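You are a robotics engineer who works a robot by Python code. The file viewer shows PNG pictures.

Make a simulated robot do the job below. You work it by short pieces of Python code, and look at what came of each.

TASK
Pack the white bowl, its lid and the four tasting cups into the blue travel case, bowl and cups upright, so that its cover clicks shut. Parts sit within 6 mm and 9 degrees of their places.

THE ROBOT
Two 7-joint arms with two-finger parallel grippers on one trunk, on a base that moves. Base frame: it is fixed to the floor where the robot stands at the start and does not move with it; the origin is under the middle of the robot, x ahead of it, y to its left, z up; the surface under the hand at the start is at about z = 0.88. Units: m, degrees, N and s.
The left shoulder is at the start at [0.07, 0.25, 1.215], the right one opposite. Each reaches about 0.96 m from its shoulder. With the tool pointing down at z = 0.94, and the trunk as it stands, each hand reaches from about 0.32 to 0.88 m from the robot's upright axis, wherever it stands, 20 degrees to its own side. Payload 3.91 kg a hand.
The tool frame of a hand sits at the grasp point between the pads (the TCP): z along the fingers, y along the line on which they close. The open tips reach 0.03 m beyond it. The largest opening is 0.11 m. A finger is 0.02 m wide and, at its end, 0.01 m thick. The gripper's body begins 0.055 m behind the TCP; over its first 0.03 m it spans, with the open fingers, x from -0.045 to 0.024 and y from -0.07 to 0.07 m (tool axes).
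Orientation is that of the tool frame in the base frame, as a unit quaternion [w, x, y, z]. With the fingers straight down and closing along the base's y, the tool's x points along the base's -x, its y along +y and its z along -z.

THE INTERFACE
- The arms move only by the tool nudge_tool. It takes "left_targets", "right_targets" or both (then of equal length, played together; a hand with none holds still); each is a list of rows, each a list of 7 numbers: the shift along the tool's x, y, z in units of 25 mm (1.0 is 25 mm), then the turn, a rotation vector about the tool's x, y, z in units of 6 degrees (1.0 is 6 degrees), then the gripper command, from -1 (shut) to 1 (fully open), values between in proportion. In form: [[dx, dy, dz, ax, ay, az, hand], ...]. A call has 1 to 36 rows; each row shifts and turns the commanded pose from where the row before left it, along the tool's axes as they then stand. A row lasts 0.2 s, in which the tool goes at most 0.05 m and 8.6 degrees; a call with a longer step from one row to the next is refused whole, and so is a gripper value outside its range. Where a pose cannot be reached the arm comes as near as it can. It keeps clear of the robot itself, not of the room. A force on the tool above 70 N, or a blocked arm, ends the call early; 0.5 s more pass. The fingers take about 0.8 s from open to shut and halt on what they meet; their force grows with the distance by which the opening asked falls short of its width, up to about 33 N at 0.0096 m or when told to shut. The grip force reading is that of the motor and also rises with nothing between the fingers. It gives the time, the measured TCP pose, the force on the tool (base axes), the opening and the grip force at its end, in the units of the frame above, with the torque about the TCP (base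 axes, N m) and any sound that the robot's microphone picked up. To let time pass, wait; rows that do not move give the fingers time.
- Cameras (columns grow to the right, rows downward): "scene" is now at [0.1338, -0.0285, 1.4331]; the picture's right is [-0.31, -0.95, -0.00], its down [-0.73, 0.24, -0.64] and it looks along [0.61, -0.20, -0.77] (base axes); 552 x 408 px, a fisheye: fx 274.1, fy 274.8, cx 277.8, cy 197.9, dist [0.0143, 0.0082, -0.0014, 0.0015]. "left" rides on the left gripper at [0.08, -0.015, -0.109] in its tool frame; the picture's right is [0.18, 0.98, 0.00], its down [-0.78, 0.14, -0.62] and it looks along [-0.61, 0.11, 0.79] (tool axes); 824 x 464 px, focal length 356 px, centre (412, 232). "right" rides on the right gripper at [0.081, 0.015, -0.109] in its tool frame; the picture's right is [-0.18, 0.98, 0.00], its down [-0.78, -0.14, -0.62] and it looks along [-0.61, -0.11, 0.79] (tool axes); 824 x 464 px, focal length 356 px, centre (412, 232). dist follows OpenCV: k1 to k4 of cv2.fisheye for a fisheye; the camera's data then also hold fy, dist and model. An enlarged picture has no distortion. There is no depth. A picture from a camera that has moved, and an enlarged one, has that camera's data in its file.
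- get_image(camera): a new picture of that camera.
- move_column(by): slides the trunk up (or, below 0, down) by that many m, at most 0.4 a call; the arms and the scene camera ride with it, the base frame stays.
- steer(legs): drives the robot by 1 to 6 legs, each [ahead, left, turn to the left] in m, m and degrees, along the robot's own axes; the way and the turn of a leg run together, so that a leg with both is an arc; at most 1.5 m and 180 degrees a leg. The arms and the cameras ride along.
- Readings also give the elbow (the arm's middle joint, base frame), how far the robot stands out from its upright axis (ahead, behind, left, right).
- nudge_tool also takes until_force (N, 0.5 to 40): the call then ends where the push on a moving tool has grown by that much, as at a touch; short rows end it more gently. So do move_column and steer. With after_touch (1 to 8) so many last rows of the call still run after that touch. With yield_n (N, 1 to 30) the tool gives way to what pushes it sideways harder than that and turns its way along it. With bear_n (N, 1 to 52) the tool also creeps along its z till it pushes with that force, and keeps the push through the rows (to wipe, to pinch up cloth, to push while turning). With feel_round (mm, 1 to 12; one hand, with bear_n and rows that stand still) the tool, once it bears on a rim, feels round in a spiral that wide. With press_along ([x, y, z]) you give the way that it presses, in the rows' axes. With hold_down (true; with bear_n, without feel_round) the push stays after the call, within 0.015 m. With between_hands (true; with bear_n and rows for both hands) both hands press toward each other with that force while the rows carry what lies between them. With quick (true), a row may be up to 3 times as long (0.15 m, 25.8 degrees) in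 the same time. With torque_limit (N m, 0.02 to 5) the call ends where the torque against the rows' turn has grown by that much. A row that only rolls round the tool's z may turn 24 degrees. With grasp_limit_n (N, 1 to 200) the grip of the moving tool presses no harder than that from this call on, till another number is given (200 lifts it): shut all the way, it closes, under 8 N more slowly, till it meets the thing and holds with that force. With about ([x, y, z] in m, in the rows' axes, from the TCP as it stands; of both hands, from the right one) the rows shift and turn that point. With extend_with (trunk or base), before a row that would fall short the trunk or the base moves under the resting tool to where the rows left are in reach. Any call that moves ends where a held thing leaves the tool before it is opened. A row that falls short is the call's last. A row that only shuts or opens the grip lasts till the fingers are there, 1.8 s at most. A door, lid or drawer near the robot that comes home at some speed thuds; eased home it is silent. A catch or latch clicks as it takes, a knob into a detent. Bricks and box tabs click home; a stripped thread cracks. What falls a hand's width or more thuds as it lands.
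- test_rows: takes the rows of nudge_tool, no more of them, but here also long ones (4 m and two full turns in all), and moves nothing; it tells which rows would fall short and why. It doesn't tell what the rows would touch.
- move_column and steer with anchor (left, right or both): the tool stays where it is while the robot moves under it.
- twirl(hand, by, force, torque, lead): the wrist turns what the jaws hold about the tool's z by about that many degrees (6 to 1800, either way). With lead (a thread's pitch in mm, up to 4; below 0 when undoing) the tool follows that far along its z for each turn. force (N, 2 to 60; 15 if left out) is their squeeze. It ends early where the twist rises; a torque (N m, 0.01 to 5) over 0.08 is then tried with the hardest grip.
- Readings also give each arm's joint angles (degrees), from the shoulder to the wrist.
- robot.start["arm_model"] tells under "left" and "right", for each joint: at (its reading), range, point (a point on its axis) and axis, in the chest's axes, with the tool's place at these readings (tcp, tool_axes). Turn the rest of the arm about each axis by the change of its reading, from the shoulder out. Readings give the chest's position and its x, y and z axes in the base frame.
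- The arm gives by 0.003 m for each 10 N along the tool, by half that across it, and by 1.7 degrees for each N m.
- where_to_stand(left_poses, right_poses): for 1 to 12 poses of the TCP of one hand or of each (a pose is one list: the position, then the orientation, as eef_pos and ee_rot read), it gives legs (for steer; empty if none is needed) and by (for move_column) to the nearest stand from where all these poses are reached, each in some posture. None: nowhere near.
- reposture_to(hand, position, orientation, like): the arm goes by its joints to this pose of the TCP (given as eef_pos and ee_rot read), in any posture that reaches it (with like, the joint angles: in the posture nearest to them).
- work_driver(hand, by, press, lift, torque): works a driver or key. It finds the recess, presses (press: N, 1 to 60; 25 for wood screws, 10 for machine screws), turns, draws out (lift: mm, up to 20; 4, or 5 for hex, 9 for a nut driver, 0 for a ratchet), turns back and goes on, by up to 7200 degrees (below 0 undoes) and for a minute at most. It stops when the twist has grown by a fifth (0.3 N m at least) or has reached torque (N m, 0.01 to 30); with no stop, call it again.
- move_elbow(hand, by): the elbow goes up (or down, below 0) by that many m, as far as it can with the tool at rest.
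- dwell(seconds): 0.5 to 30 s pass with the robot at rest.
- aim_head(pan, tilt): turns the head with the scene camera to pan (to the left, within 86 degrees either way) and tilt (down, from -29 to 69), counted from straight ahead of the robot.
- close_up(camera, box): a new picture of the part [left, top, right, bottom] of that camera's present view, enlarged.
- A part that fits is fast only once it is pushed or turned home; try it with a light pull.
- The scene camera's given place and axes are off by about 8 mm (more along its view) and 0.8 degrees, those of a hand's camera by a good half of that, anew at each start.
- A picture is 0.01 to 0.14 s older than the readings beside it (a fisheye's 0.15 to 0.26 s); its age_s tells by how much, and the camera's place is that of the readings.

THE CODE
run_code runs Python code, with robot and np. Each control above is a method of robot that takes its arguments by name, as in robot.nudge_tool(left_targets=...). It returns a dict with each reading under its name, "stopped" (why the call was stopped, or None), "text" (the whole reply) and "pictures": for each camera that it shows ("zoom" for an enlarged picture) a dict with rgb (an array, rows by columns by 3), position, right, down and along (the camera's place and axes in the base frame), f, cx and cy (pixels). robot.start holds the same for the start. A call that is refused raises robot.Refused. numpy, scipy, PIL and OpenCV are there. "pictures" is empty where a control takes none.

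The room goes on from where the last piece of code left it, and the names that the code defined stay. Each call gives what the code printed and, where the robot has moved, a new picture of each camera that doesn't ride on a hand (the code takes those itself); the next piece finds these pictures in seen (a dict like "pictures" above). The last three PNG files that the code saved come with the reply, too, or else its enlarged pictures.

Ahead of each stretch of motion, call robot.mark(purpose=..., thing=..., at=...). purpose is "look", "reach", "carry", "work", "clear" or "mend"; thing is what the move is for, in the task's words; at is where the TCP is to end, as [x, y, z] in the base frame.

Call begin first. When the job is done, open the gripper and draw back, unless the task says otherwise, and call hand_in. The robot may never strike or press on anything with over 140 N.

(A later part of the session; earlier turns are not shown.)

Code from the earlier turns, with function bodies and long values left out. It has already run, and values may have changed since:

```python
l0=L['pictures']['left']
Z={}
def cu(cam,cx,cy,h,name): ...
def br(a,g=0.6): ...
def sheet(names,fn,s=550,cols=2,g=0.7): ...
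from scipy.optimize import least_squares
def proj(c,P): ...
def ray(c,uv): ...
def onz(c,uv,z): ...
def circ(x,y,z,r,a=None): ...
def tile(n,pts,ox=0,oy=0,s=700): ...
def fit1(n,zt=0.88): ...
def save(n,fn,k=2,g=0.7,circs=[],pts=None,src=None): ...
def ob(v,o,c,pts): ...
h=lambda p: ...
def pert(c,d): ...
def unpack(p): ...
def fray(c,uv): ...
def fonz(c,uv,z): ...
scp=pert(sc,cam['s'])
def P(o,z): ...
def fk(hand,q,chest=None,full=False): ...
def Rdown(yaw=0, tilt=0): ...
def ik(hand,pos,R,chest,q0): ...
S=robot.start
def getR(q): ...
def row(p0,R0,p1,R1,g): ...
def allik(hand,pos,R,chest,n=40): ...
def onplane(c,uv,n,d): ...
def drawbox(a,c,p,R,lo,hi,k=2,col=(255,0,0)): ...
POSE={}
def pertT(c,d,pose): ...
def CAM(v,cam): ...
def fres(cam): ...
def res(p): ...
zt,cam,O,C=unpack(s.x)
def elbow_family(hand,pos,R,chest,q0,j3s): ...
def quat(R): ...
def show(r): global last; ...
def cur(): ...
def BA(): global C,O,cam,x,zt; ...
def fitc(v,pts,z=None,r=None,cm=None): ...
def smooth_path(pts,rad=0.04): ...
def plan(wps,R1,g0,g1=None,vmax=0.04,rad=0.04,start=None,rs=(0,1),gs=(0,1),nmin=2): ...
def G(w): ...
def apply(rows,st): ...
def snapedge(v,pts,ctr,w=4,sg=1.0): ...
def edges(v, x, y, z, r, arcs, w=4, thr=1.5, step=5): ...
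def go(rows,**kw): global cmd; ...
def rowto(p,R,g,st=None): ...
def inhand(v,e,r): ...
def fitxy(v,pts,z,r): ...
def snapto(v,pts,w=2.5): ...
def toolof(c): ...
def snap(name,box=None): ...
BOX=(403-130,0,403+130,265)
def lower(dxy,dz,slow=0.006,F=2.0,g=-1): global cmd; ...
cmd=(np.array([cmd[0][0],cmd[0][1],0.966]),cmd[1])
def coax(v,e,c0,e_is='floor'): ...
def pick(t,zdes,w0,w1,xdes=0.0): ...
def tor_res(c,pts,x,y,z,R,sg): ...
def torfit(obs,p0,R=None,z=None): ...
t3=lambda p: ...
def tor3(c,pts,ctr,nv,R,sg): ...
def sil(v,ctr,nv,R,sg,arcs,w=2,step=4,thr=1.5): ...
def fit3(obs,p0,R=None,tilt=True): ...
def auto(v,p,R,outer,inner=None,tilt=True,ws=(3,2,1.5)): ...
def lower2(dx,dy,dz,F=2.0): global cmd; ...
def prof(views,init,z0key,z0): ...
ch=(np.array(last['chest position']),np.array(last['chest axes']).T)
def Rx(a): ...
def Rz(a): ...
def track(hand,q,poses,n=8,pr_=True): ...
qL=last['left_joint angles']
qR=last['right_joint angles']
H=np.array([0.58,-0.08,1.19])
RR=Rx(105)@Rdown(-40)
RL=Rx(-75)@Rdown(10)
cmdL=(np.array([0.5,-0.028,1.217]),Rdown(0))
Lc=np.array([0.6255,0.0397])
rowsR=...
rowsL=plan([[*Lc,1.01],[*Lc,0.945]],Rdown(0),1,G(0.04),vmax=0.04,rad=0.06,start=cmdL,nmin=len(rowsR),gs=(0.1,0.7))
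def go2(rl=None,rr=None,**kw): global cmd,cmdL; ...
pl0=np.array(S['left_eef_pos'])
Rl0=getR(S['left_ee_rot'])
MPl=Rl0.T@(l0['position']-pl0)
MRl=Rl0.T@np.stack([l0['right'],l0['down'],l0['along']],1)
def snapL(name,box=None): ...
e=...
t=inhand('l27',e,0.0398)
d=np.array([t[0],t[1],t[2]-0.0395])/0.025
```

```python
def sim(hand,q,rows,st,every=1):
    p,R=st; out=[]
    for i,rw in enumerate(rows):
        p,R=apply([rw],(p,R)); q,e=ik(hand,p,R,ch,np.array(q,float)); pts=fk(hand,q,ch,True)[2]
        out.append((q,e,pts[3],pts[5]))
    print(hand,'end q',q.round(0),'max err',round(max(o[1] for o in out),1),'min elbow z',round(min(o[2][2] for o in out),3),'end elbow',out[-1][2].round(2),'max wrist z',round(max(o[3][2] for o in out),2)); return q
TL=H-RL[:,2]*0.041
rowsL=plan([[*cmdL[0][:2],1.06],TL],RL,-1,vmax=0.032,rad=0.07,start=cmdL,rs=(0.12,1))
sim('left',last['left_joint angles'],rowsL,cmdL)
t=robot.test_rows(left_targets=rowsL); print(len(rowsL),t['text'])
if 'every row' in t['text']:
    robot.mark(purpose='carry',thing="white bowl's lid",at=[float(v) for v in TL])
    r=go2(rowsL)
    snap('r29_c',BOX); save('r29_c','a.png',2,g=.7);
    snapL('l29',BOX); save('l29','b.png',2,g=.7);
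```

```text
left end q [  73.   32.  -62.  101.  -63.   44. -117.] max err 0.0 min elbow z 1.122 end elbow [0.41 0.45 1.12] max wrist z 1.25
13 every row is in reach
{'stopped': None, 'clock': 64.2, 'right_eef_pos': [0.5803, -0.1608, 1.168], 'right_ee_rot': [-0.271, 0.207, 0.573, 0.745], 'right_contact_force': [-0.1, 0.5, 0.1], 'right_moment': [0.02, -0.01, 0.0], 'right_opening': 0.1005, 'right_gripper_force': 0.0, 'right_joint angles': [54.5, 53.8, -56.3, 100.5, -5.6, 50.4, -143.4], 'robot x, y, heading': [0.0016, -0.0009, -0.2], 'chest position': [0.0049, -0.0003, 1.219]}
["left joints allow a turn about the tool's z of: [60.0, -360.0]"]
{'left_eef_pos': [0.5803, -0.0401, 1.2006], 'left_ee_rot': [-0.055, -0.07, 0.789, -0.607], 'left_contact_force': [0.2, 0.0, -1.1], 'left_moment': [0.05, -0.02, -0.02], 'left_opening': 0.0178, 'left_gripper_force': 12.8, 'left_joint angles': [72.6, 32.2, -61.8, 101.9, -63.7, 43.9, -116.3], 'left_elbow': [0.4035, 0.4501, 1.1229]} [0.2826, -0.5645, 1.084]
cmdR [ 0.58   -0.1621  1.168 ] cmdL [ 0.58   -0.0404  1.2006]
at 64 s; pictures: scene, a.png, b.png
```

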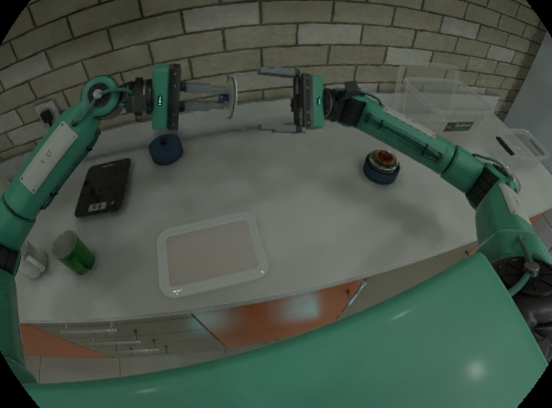

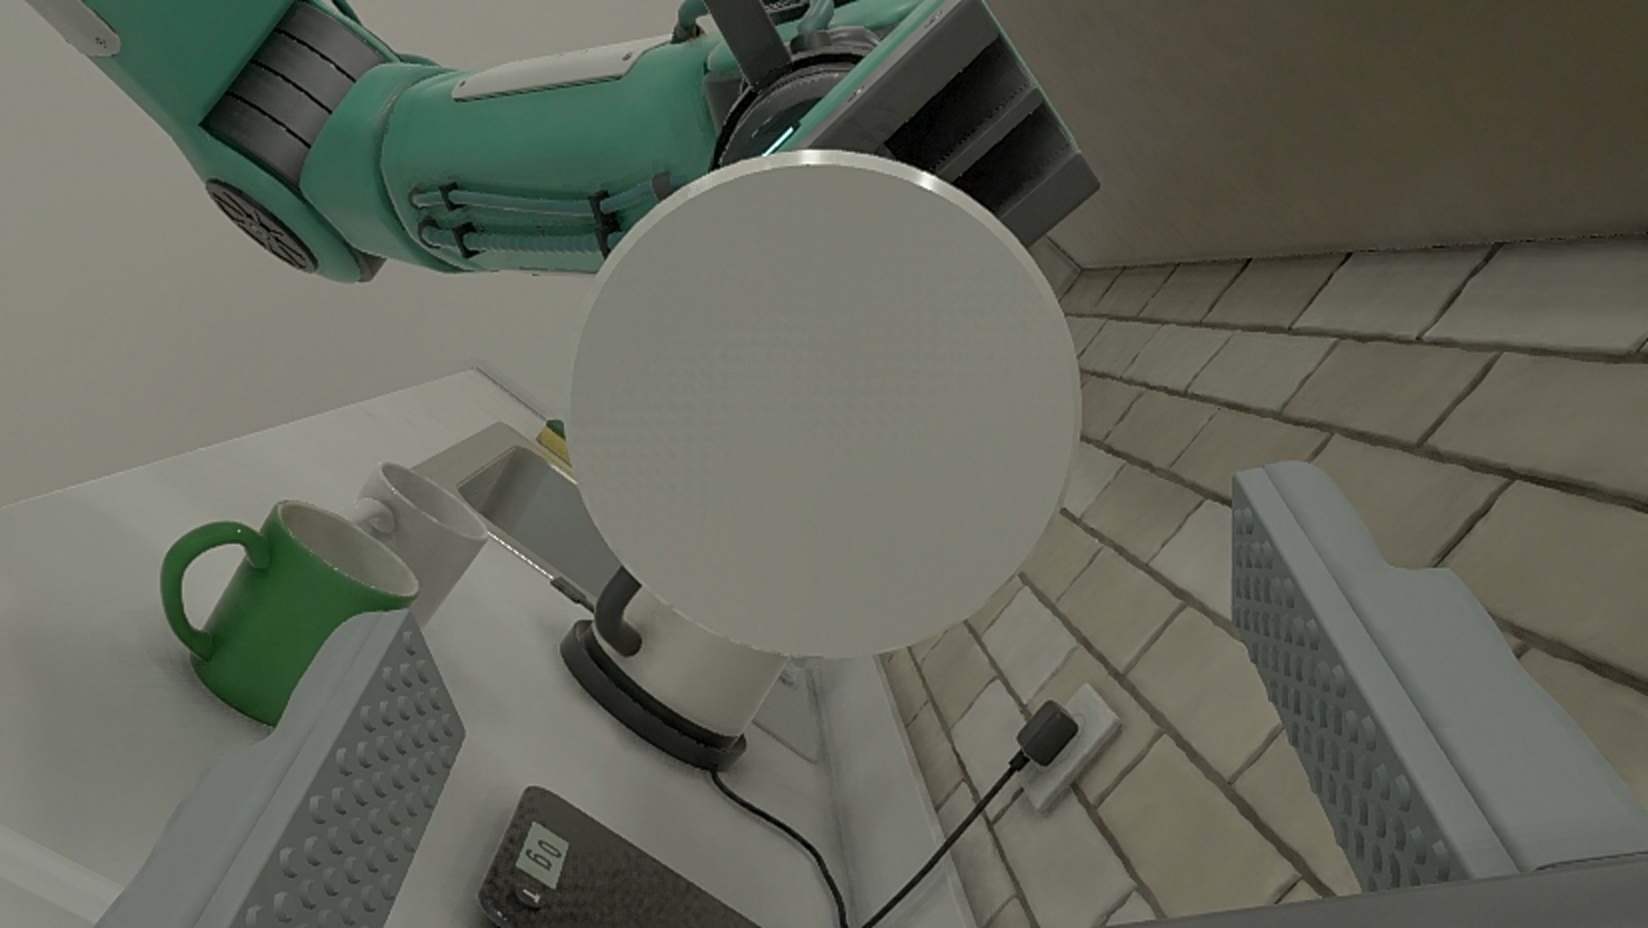

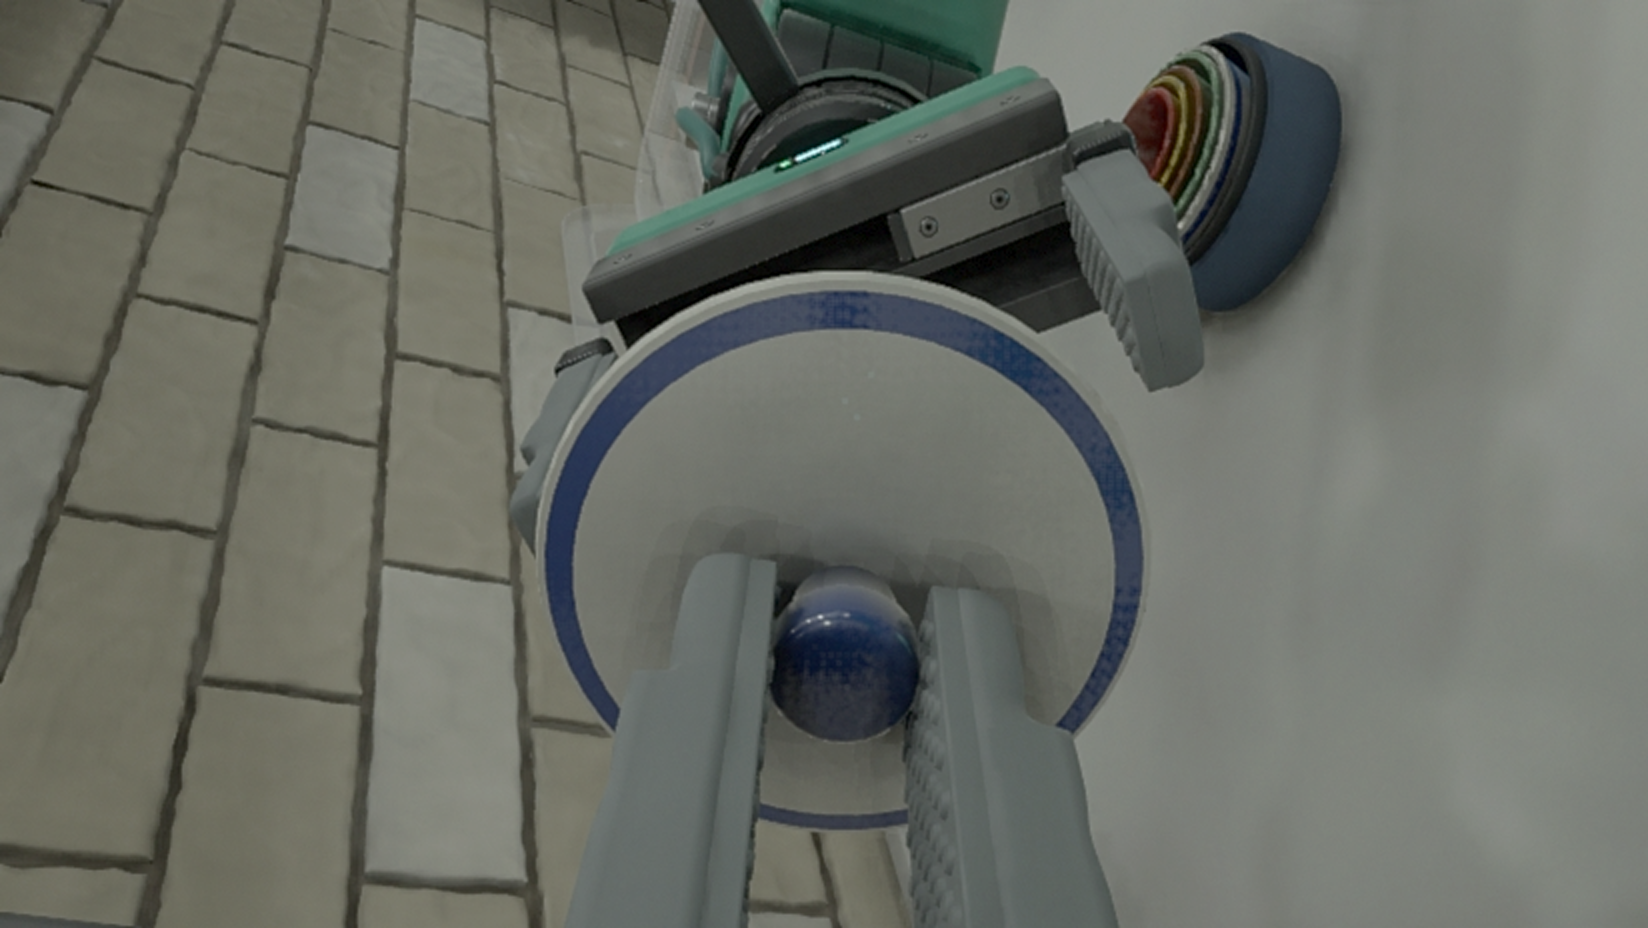

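```python
def toolcam(v):
    c=CAM(v,cam); p,R=POSE[v]; o=dict(c); o['position']=R.T@(c['position']-p)
    for k in ('right','down','along'): o[k]=R.T@c[k]
    return o
def disc(v,e,r,tilt=True):
    c=toolcam(v); d=ray(c,e)
    def f(p):
        nv=np.array([p[3],p[4],1.]) if tilt else np.array([0,0,1.]); t=((p[:3]-c['position'])@nv)/(d@nv)
        return (np.linalg.norm(c['position']+d*t[:,None]-p[:3],axis=1)-r)*1000
    s=least_squares(f,[0,0,.05,0,0],x_scale=[.001,.001,.001,.02,.02]); print(v,'tool mm',(s.x[:3]*1000).round(2),'tilt',np.degrees(s.x[3:]).round(2),'sd',round(np.std(s.fun),2)); return s.x
e=snapto('r29_c',h([(571,410),(592,505),(650,595),(735,645),(830,659),(930,637),(1015,577),(1065,495),(1080,410),(1052,295),(985,218),(905,176),(825,164),(740,177),(655,226),(592,310)]),1.5)
x1=disc('r29_c',e,0.0412); x2=disc('r29_c',e,0.0412,False)
cu('scene',232,97,26,'s29'); save('s29','b.png',2,g=.7);
```

```text
r29_c tool mm [-0.31 -0.22 86.96] tilt [ 1.54 -1.69] sd 0.13
r29_c tool mm [-0.43 -0.55 87.79] tilt [0. 0.] sd 0.26
at 64 s; pictures: b.png
```

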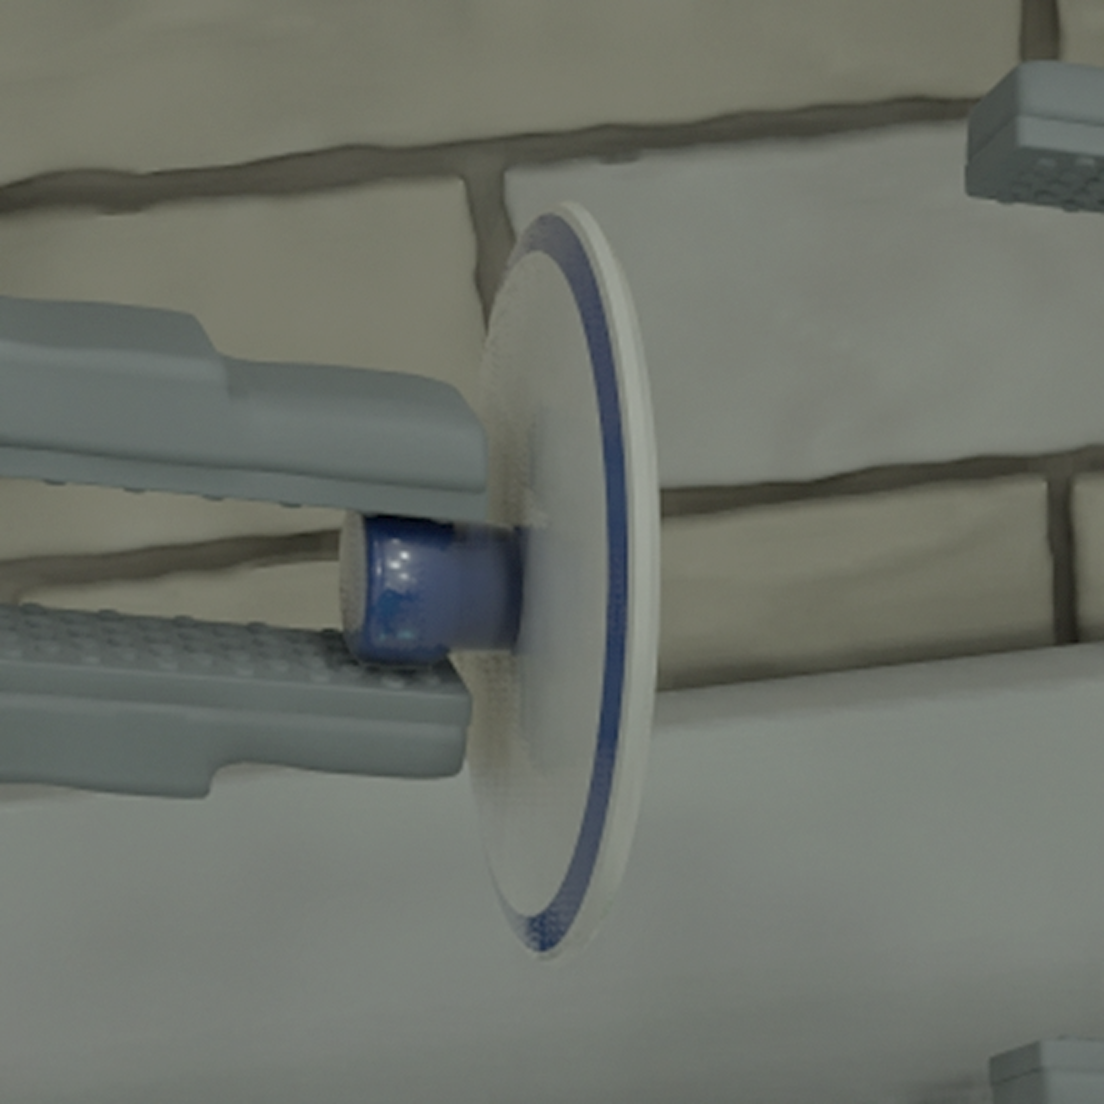

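```python
tgt=cmd[0]+cmd[1]@np.array([-0.0003,-0.0003,0.0655])
rows=plan([tgt],cmd[1],G(0.1),G(0.096),vmax=0.02,start=cmd)
t=robot.test_rows(right_targets=rows); print(len(rows),t['text'])
if 'every row' in t['text']:
    robot.mark(purpose='reach',thing="white bowl's lid",at=[float(v) for v in tgt])
    r=go2(None,rows)
    snap('r30_c',BOX); save('r30_c','a.png',2,g=.7);
    cu('scene',232,97,32,'s30'); save('s30','b.png',2,g=.7);
```

```text
5 every row is in reach
{'stopped': None, 'clock': 66.6, 'right_eef_pos': [0.5793, -0.099, 1.1853], 'right_ee_rot': [-0.274, 0.209, 0.571, 0.745], 'right_contact_force': [0.2, -0.3, 0.4], 'right_moment': [0.01, -0.02, 0.01], 'right_opening': 0.096, 'right_gripper_force': 0.1, 'right_joint angles': [58.3, 48.1, -59.0, 102.7, -7.7, 42.2, -141.4], 'robot x, y, heading': [0.0016, -0.0009, -0.2], 'chest position': [0.005, -0.0011, 1.2179]}
["right joints allow a turn about the tool's z of: [360.0, -70.0]"]
{'left_eef_pos': [0.5784, -0.0381, 1.2], 'left_ee_rot': [-0.054, -0.07, 0.789, -0.607], 'left_contact_force': [-0.2, -0.7, -1.1], 'left_moment': [0.05, -0.02, -0.03], 'left_opening': 0.0178, 'left_gripper_force': 12.7, 'left_joint angles': [72.7, 32.2, -61.8, 102.0, -63.8, 43.9, -116.1], 'left_elbow': [0.4035, 0.4501, 1.1229]} [0.3121, -0.5368, 1.0804]
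cmdR [ 0.58   -0.0987  1.1845] cmdL [ 0.58   -0.0404  1.2006]
at 67 s; pictures: scene, a.png, b.png
```

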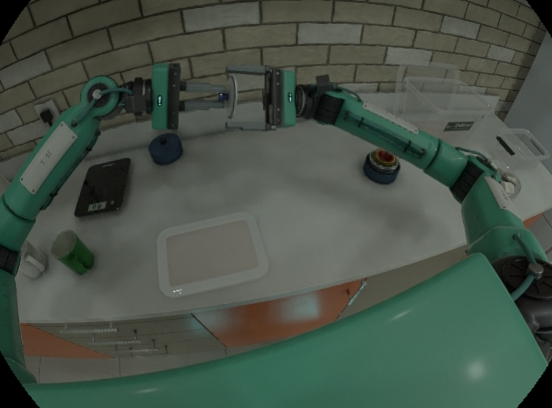

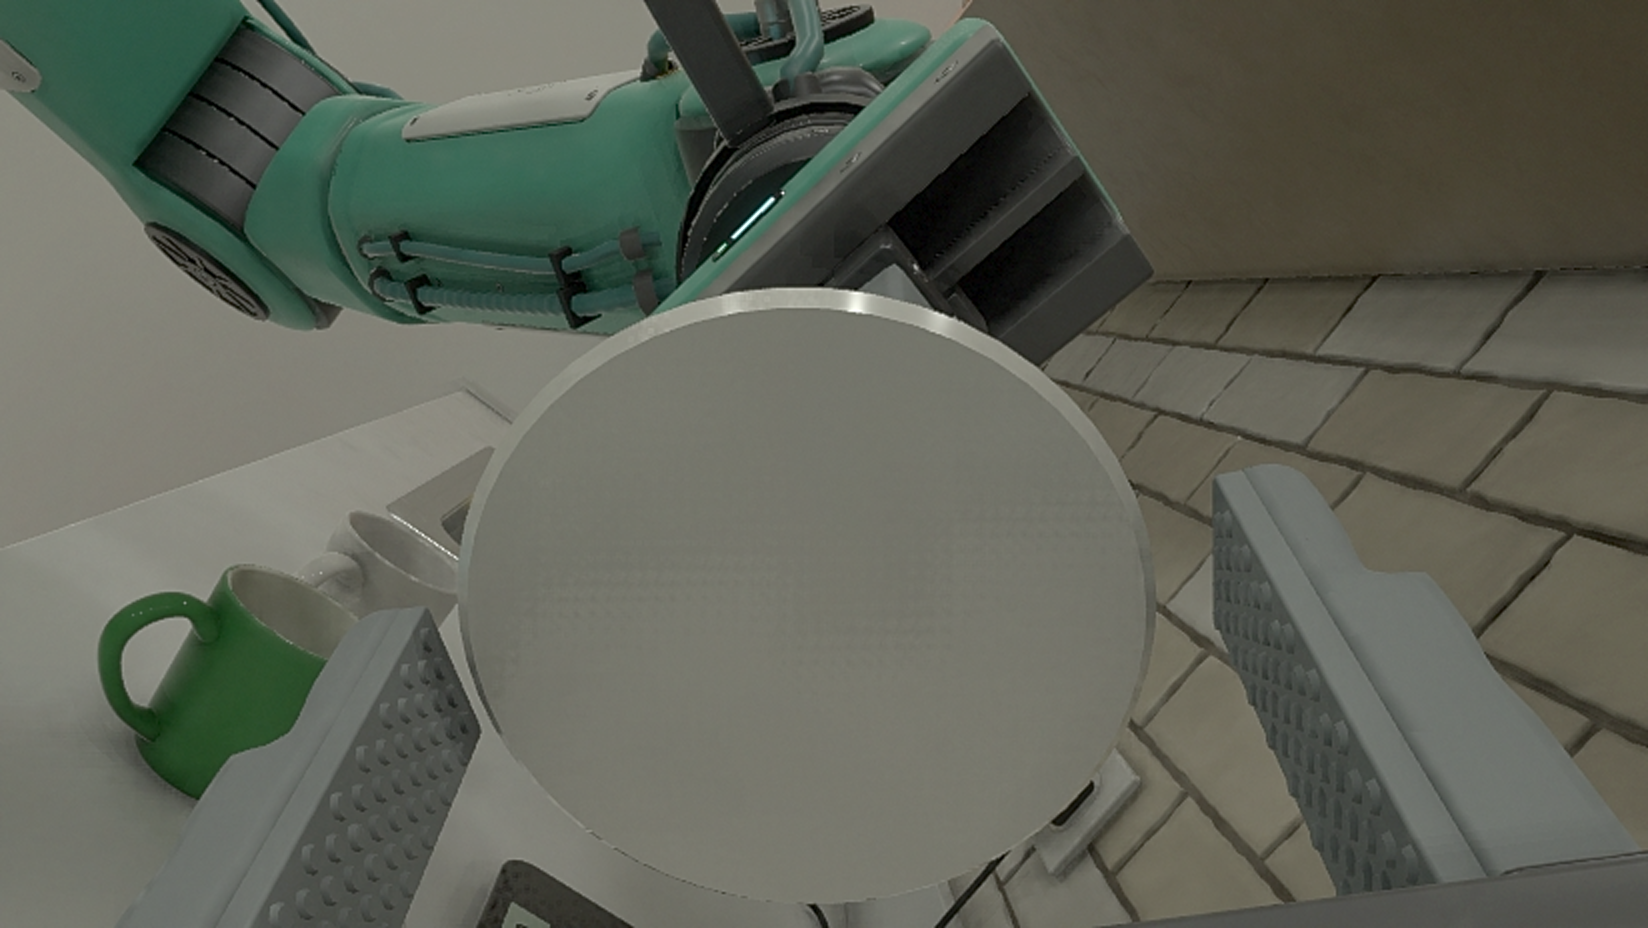

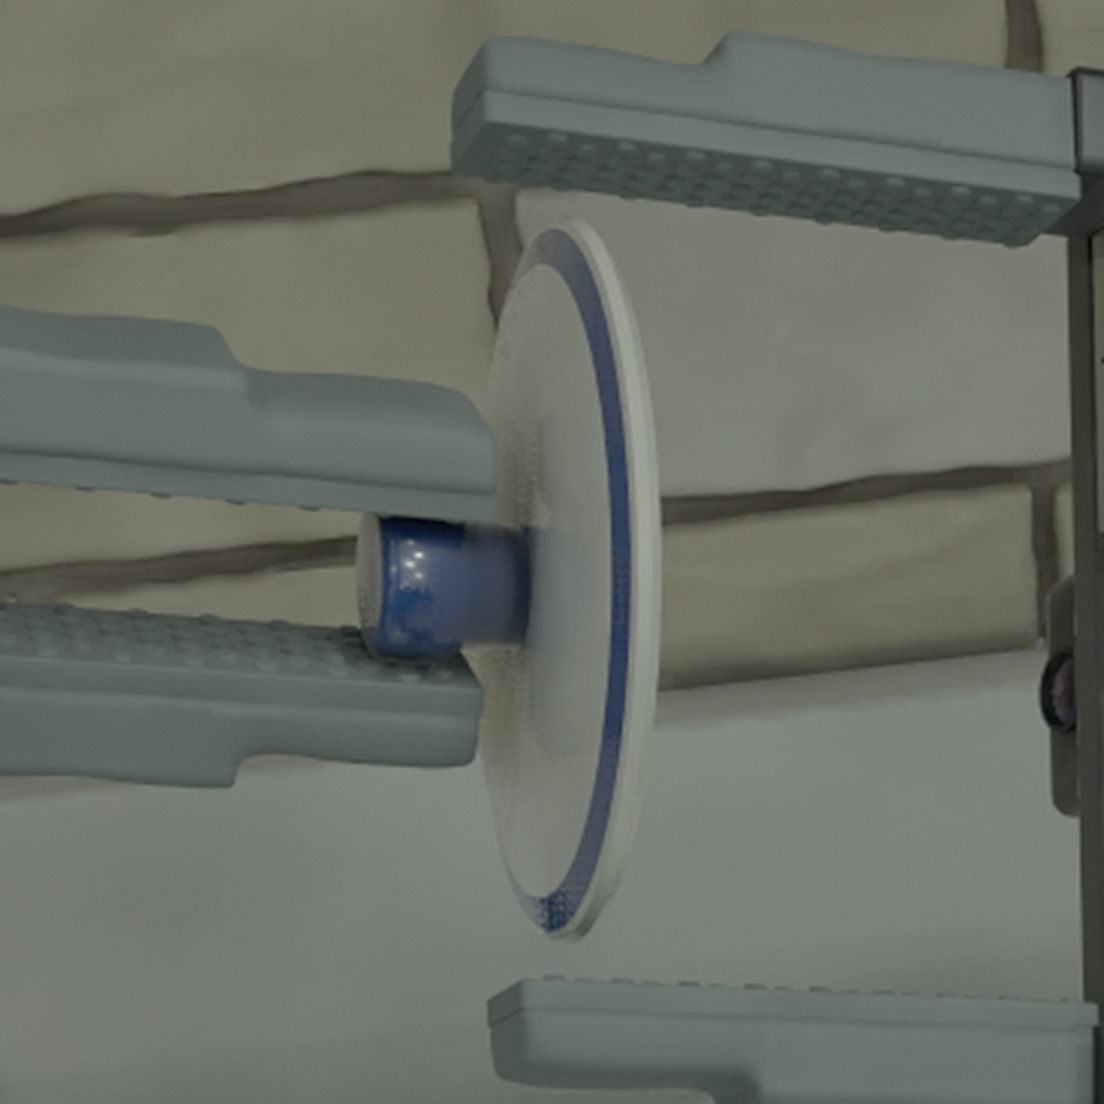

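```python
eo=snapto('r30_c',h([(457,600),(478,485),(550,383),(670,311),(800,287),(930,308),(1040,367),(1120,462),(1155,590),(1130,730),(1060,820),(950,880),(820,903),(690,885),(580,825),(490,725)]),1.5)
xo=disc('r30_c',eo,0.0413); xo2=disc('r30_c',eo,0.0413,False)
ei=snapto('r30_c',h([(467,600),(490,490),(560,395),(675,329),(803,307),(925,325),(1035,381),(1112,472),(1146,590),(1128,715),(950,878),(820,901),(690,883),(498,725)]),1.5)
xi=disc('r30_c',ei,0.0398)
r=go2(None,[[0,float(xo2[1]-0.0003)/0.025,0,0,0,0,G(0.092)],[0,0,0,0,0,0,-1]],grasp_limit_n=15)
cu('scene',232,97,32,'s31'); save('s31','b.png',2,g=.7);
```

```text
r30_c tool mm [ 1.12 -0.84 19.79] tilt [0.1  0.46] sd 0.19
r30_c tool mm [ 1.06 -0.77 19.94] tilt [0. 0.] sd 0.2
r30_c tool mm [ 1.2  -0.58 18.42] tilt [ 0.23 -0.51] sd 0.18
{'stopped': None, 'clock': 67.9, 'right_eef_pos': [0.5789, -0.0984, 1.1853], 'right_ee_rot': [-0.273, 0.208, 0.571, 0.745], 'right_contact_force': [-0.3, 0.9, -0.5], 'right_moment': [-0.03, -0.01, 0.02], 'right_opening': 0.0822, 'right_gripper_force': 12.3, 'right_joint angles': [58.0, 48.2, -58.9, 102.8, -7.9, 42.2, -141.5], 'robot x, y, heading': [0.0016, -0.0009, -0.2], 'chest position': [0.0049, -0.0011, 1.2179]}
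["right joints allow a turn about the tool's z of: [360.0, -70.0]"]
{'left_eef_pos': [0.5782, -0.0382, 1.2001], 'left_ee_rot': [-0.054, -0.069, 0.79, -0.607], 'left_contact_force': [-0.8, -1.2, -0.1], 'left_moment': [-0.02, 0.0, 0.0], 'left_opening': 0.0178, 'left_gripper_force': 13.0, 'left_joint angles': [72.7, 32.2, -61.8, 102.0, -63.7, 43.9, -116.1], 'left_elbow': [0.4035, 0.4501, 1.1229]} [0.3116, -0.5371, 1.0781]
cmdR [ 0.5794 -0.0985  1.1838] cmdL [ 0.58   -0.0404  1.2006]
at 68 s; pictures: scene, b.png
```

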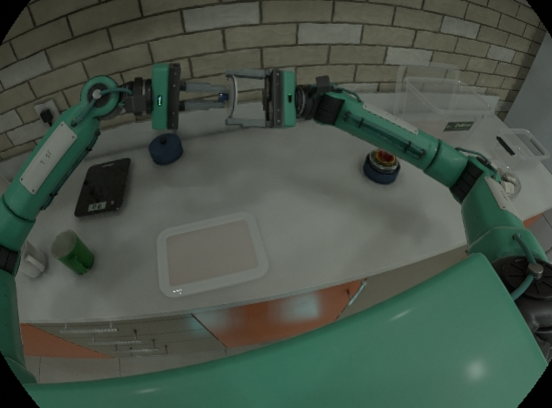

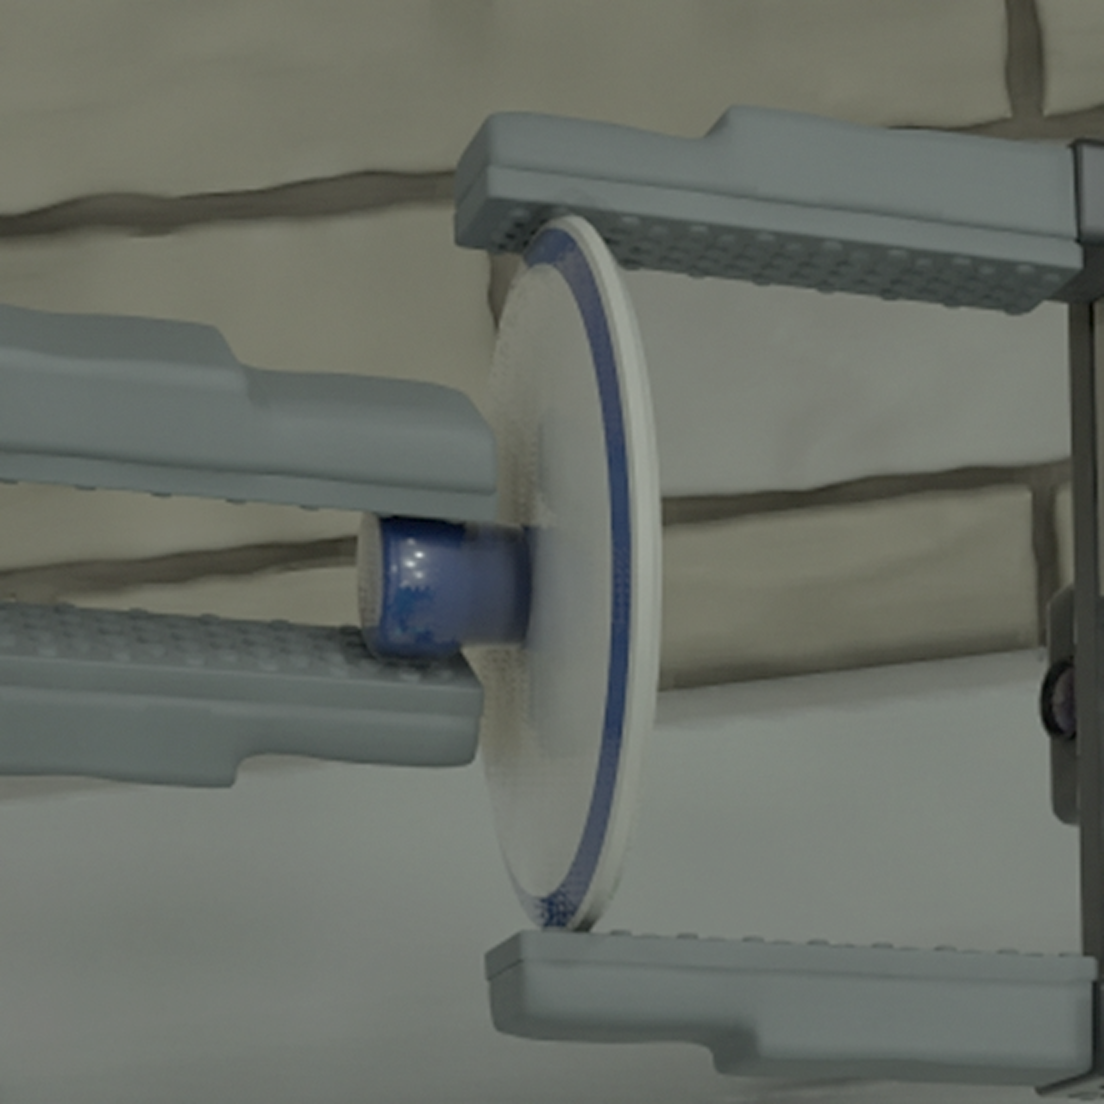

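```python
robot.mark(purpose='clear',thing="white bowl's lid",at=[0.5,0.12,1.17])
r=go2([[0,0,0,0,0,0,G(0.04)]])
snap('r32_c',BOX); save('r32_c','a.png',2,g=.7);
print('kettle',fonz(scp,np.array([(90,610),(60,680),(10,710)])/3,zt))
```

```text
{'stopped': None, 'clock': 69.0, 'right_eef_pos': [0.5792, -0.0987, 1.1853], 'right_ee_rot': [-0.273, 0.208, 0.571, 0.745], 'right_contact_force': [1.0, -0.1, 0.1], 'right_moment': [0.0, -0.01, 0.02], 'right_opening': 0.0822, 'right_gripper_force': 12.3, 'right_joint angles': [58.0, 48.2, -58.9, 102.8, -7.9, 42.2, -141.5], 'robot x, y, heading': [0.0016, -0.0009, -0.2], 'chest position': [0.0049, -0.0011, 1.2179]}
["left joints allow a turn about the tool's z of: [60.0, -360.0]"]
{'left_eef_pos': [0.5783, -0.0384, 1.2001], 'left_ee_rot': [-0.055, -0.069, 0.79, -0.607], 'left_contact_force': [1.1, -0.5, 0.1], 'left_mean force': [0.31, -0.08, -0.2], 'left_moment': [0.01, -0.03, 0.01], 'left_opening': 0.04, 'left_gripper_force': 0.1, 'left_joint angles': [72.7, 32.1, -61.8, 101.9, -63.7, 43.9, -116.1], 'left_elbow': [0.4035, 0.4501, 1.1229]} [0.3116, -0.5371, 1.0781]
cmdR [ 0.5794 -0.0985  1.1838] cmdL [ 0.58   -0.0404  1.2006]
kettle [[0.812  0.6571 0.8802]
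 [0.7147 0.6742 0.8802]
 [0.6939 0.7547 0.8802]]
at 69 s; pictures: scene, a.png
```

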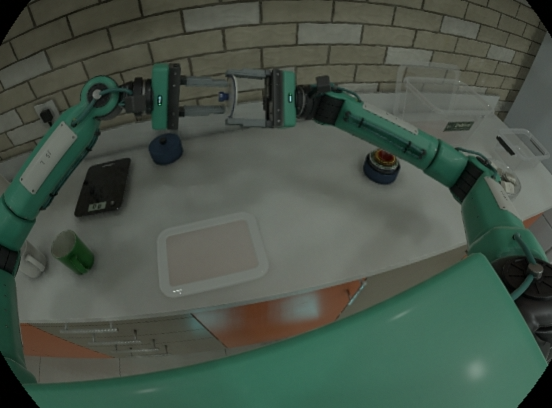

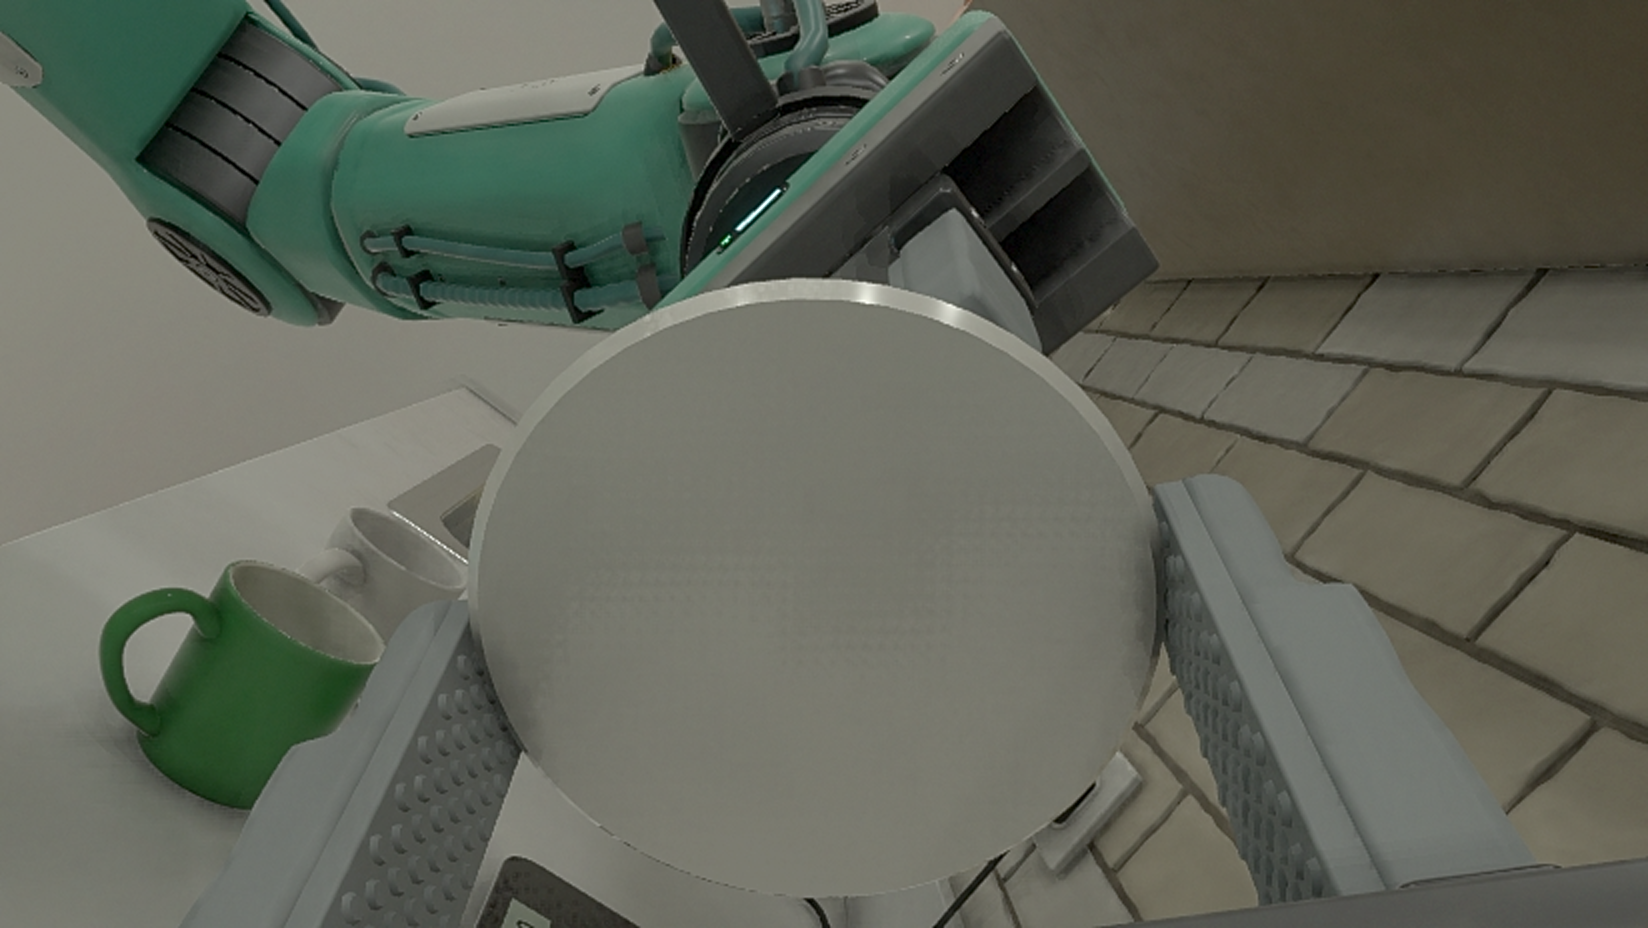

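```python
eo=snapto('r32_c',h([(468,590),(488,478),(560,375),(680,302),(810,278),(940,299),(1050,358),(1130,455),(1164,585),(1138,725),(1068,815),(955,875),(825,897),(695,879),(588,818),(500,718)]),1.5)
xl=disc('r32_c',eo,0.0414)
Rp=Rdown(-40); T=np.array([0.5622,-0.4903])-(Rp@xl[:3])[:2]
rowsR=plan([cmd[0]-cmd[1][:,2]*0.1,[*T,1.11],[*T,1.005]],Rp,-1,vmax=0.036,rad=0.06,start=cmd,rs=(0.08,0.9))
rowsL=plan([cmdL[0]-cmdL[1][:,2]*0.07,[0.5,0.12,1.16]],Rdown(10),G(0.04),vmax=0.036,rad=0.05,start=cmdL,rs=(0.2,1),nmin=len(rowsR))
print(len(rowsR),len(rowsL)); sim('left',last['left_joint angles'],rowsL,cmdL); sim('right',last['right_joint angles'],rowsR,cmd)
t=robot.test_rows(left_targets=rowsL,right_targets=rowsR); print(t['text'])
if 'every row' in t['text']:
    robot.mark(purpose='carry',thing="white bowl's lid",at=[float(T[0]),float(T[1]),0.976])
    r=go2(rowsL,rowsR)
    snap('r33_c',BOX); save('r33_c','a.png',2,g=.6);
    cu('scene',384,158,24,'s33'); save('s33','b.png',2,g=.6);
```

```text
r32_c tool mm [ 1.41  0.37 20.57] tilt [-0.1   0.37] sd 0.29
19 19
left end q [102.  36. -84. 111. -76.  99. -93.] max err 0.0 min elbow z 1.121 end elbow [0.4  0.47 1.29] max wrist z 1.36
right end q [  83.   71.  -84.   95.  -92.   89. -116.] max err 0.0 min elbow z 1.076 end elbow [ 0.22 -0.62  1.2 ] max wrist z 1.29
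every row is in reach
{'stopped': None, 'clock': 73.9, 'right_eef_pos': [0.5617, -0.4898, 1.0066], 'right_ee_rot': [-0.001, 0.339, 0.941, 0.0], 'right_contact_force': [0.1, 0.4, -0.6], 'right_moment': [0.01, -0.01, -0.02], 'right_opening': 0.0822, 'right_gripper_force': 13.3, 'right_joint angles': [82.9, 71.8, -83.9, 96.2, -92.2, 89.5, -116.0], 'robot x, y, heading': [0.0016, -0.0009, -0.2], 'chest position': [0.0038, -0.0009, 1.2194]}
["left joints allow a turn about the tool's z of: [80.0, -290.0]", "right joints allow a turn about the tool's z of: [280.0, -50.0]"]
{'left_eef_pos': [0.4992, 0.1216, 1.162], 'left_ee_rot': [0.0, -0.089, 0.996, -0.002], 'left_contact_force': [0.5, 0.2, 0.5], 'left_moment': [-0.01, 0.03, 0.03], 'left_opening': 0.04, 'left_gripper_force': 0.0, 'left_joint angles': [102.9, 37.1, -84.4, 112.4, -75.5, 97.9, -93.0], 'left_elbow': [0.3938, 0.4736, 1.2958]} [0.2141, -0.6226, 1.2041]
cmdR [ 0.563  -0.4915  1.005 ] cmdL [0.5  0.12 1.16]
at 74 s; pictures: scene, a.png, b.png
```

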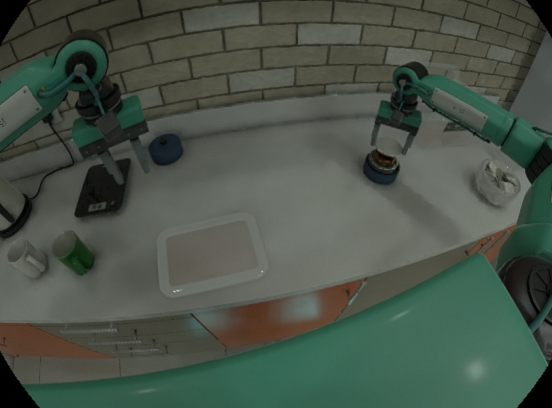

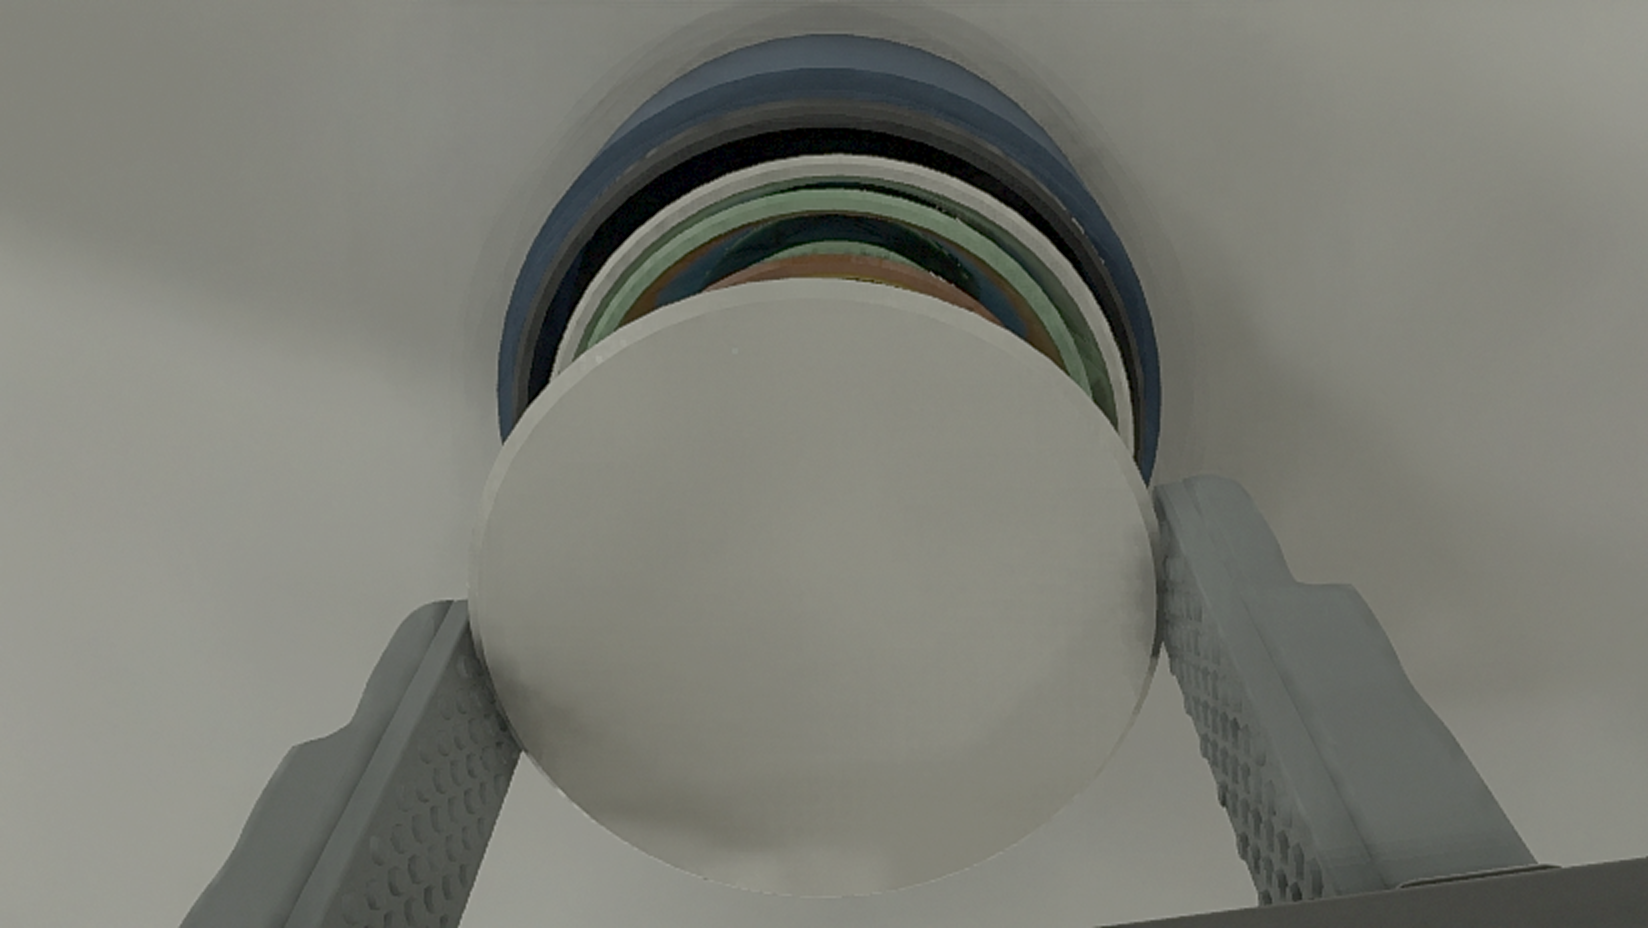

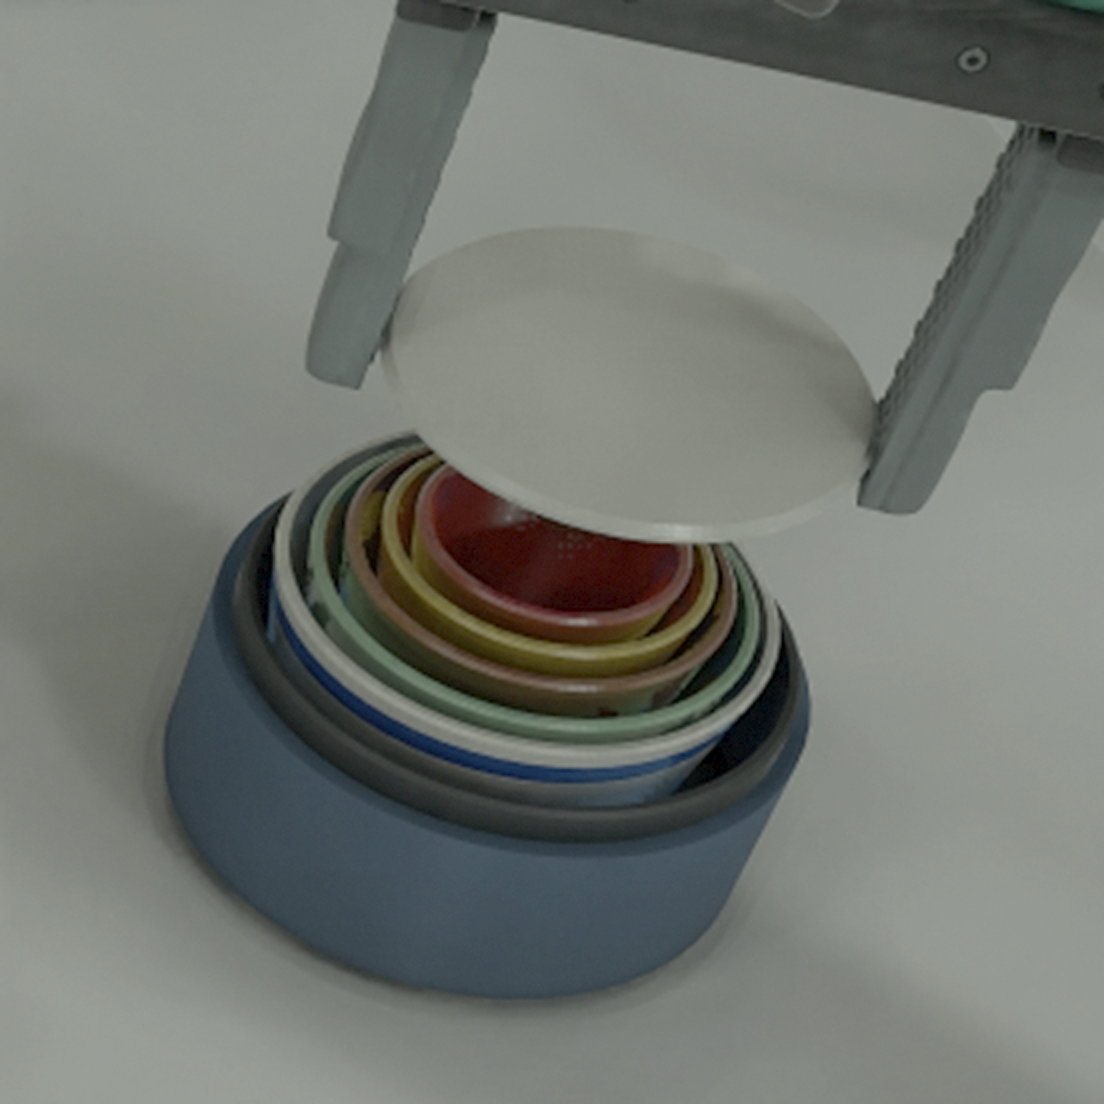

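```python
e=snapto('r33_c',h([(502,435),(498,385),(512,295),(560,205),(1105,205),(1145,290),(1162,385),(1150,475)]),2)
tK=inhand('r33_c',e,0.0532)
e=snapto('r33_c',h([(553,370),(580,298),(650,218),(740,169),(840,153),(940,172),(1030,225),(1098,305),(1130,400),(1134,445)]),2)
tB=inhand('r33_c',e,0.0443)
xl=disc('r33_c',snapto('r33_c',eo,1.5),0.0414)
d=0.6*tK+0.4*tB-xl[:3]; print(d)
assert np.hypot(d[0],d[1])<0.004
r=lower([*(cmd[1]@np.r_[d[:2],0])[:2]],0.030,slow=0.008,F=2.0)
snap('r34_c',BOX); save('r34_c','a.png',2,g=.6);
cu('scene',384,158,24,'s34'); save('s34','b.png',2,g=.6);
```

```text
held rim [ 0.5629 -0.4918  0.9194] sd 0.21 tool mm [-0.4258  0.3323 86.866 ]
held rim [ 0.5637 -0.4903  0.9352] sd 0.04 tool mm [-0.0211  2.0885 71.0675]
r33_c tool mm [ 1.46  0.39 20.64] tilt [-0.01  0.48] sd 0.34
[-0.0017  0.0006  0.0599]
{'stopped': "stopped in row 12 (right hand): the force on the tool changed by as much as was asked; the commanded pose now lies on the row's line, as far along as the tool got", 'clock': 76.9, 'right_eef_pos': [0.5644, -0.4928, 0.9752], 'right_ee_rot': [-0.002, 0.339, 0.941, 0.001], 'right_contact_force': [0.6, 0.0, 1.4], 'right_moment': [-0.01, -0.02, 0.03], 'right_opening': 0.0822, 'right_gripper_force': 12.9, 'right_joint angles': [79.9, 71.2, -84.8, 95.0, -93.4, 85.8, -116.6], 'robot x, y, heading': [0.0016, -0.0009, -0.2], 'chest position': [0.0036, -0.0008, 1.2194]}
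["right joints allow a turn about the tool's z of: [280.0, -50.0]", "stopped in row 12 (right hand): the force on the tool changed by as much as was asked; the commanded pose now lies on the row's line, as far along as the tool got"]
cmd [ 0.5648 -0.4921  0.971 ] meas-cmd mm [-0.3742 -0.7021  4.2   ] [0.19 0.18 0.38]
at 77 s; pictures: scene, a.png, b.png
```

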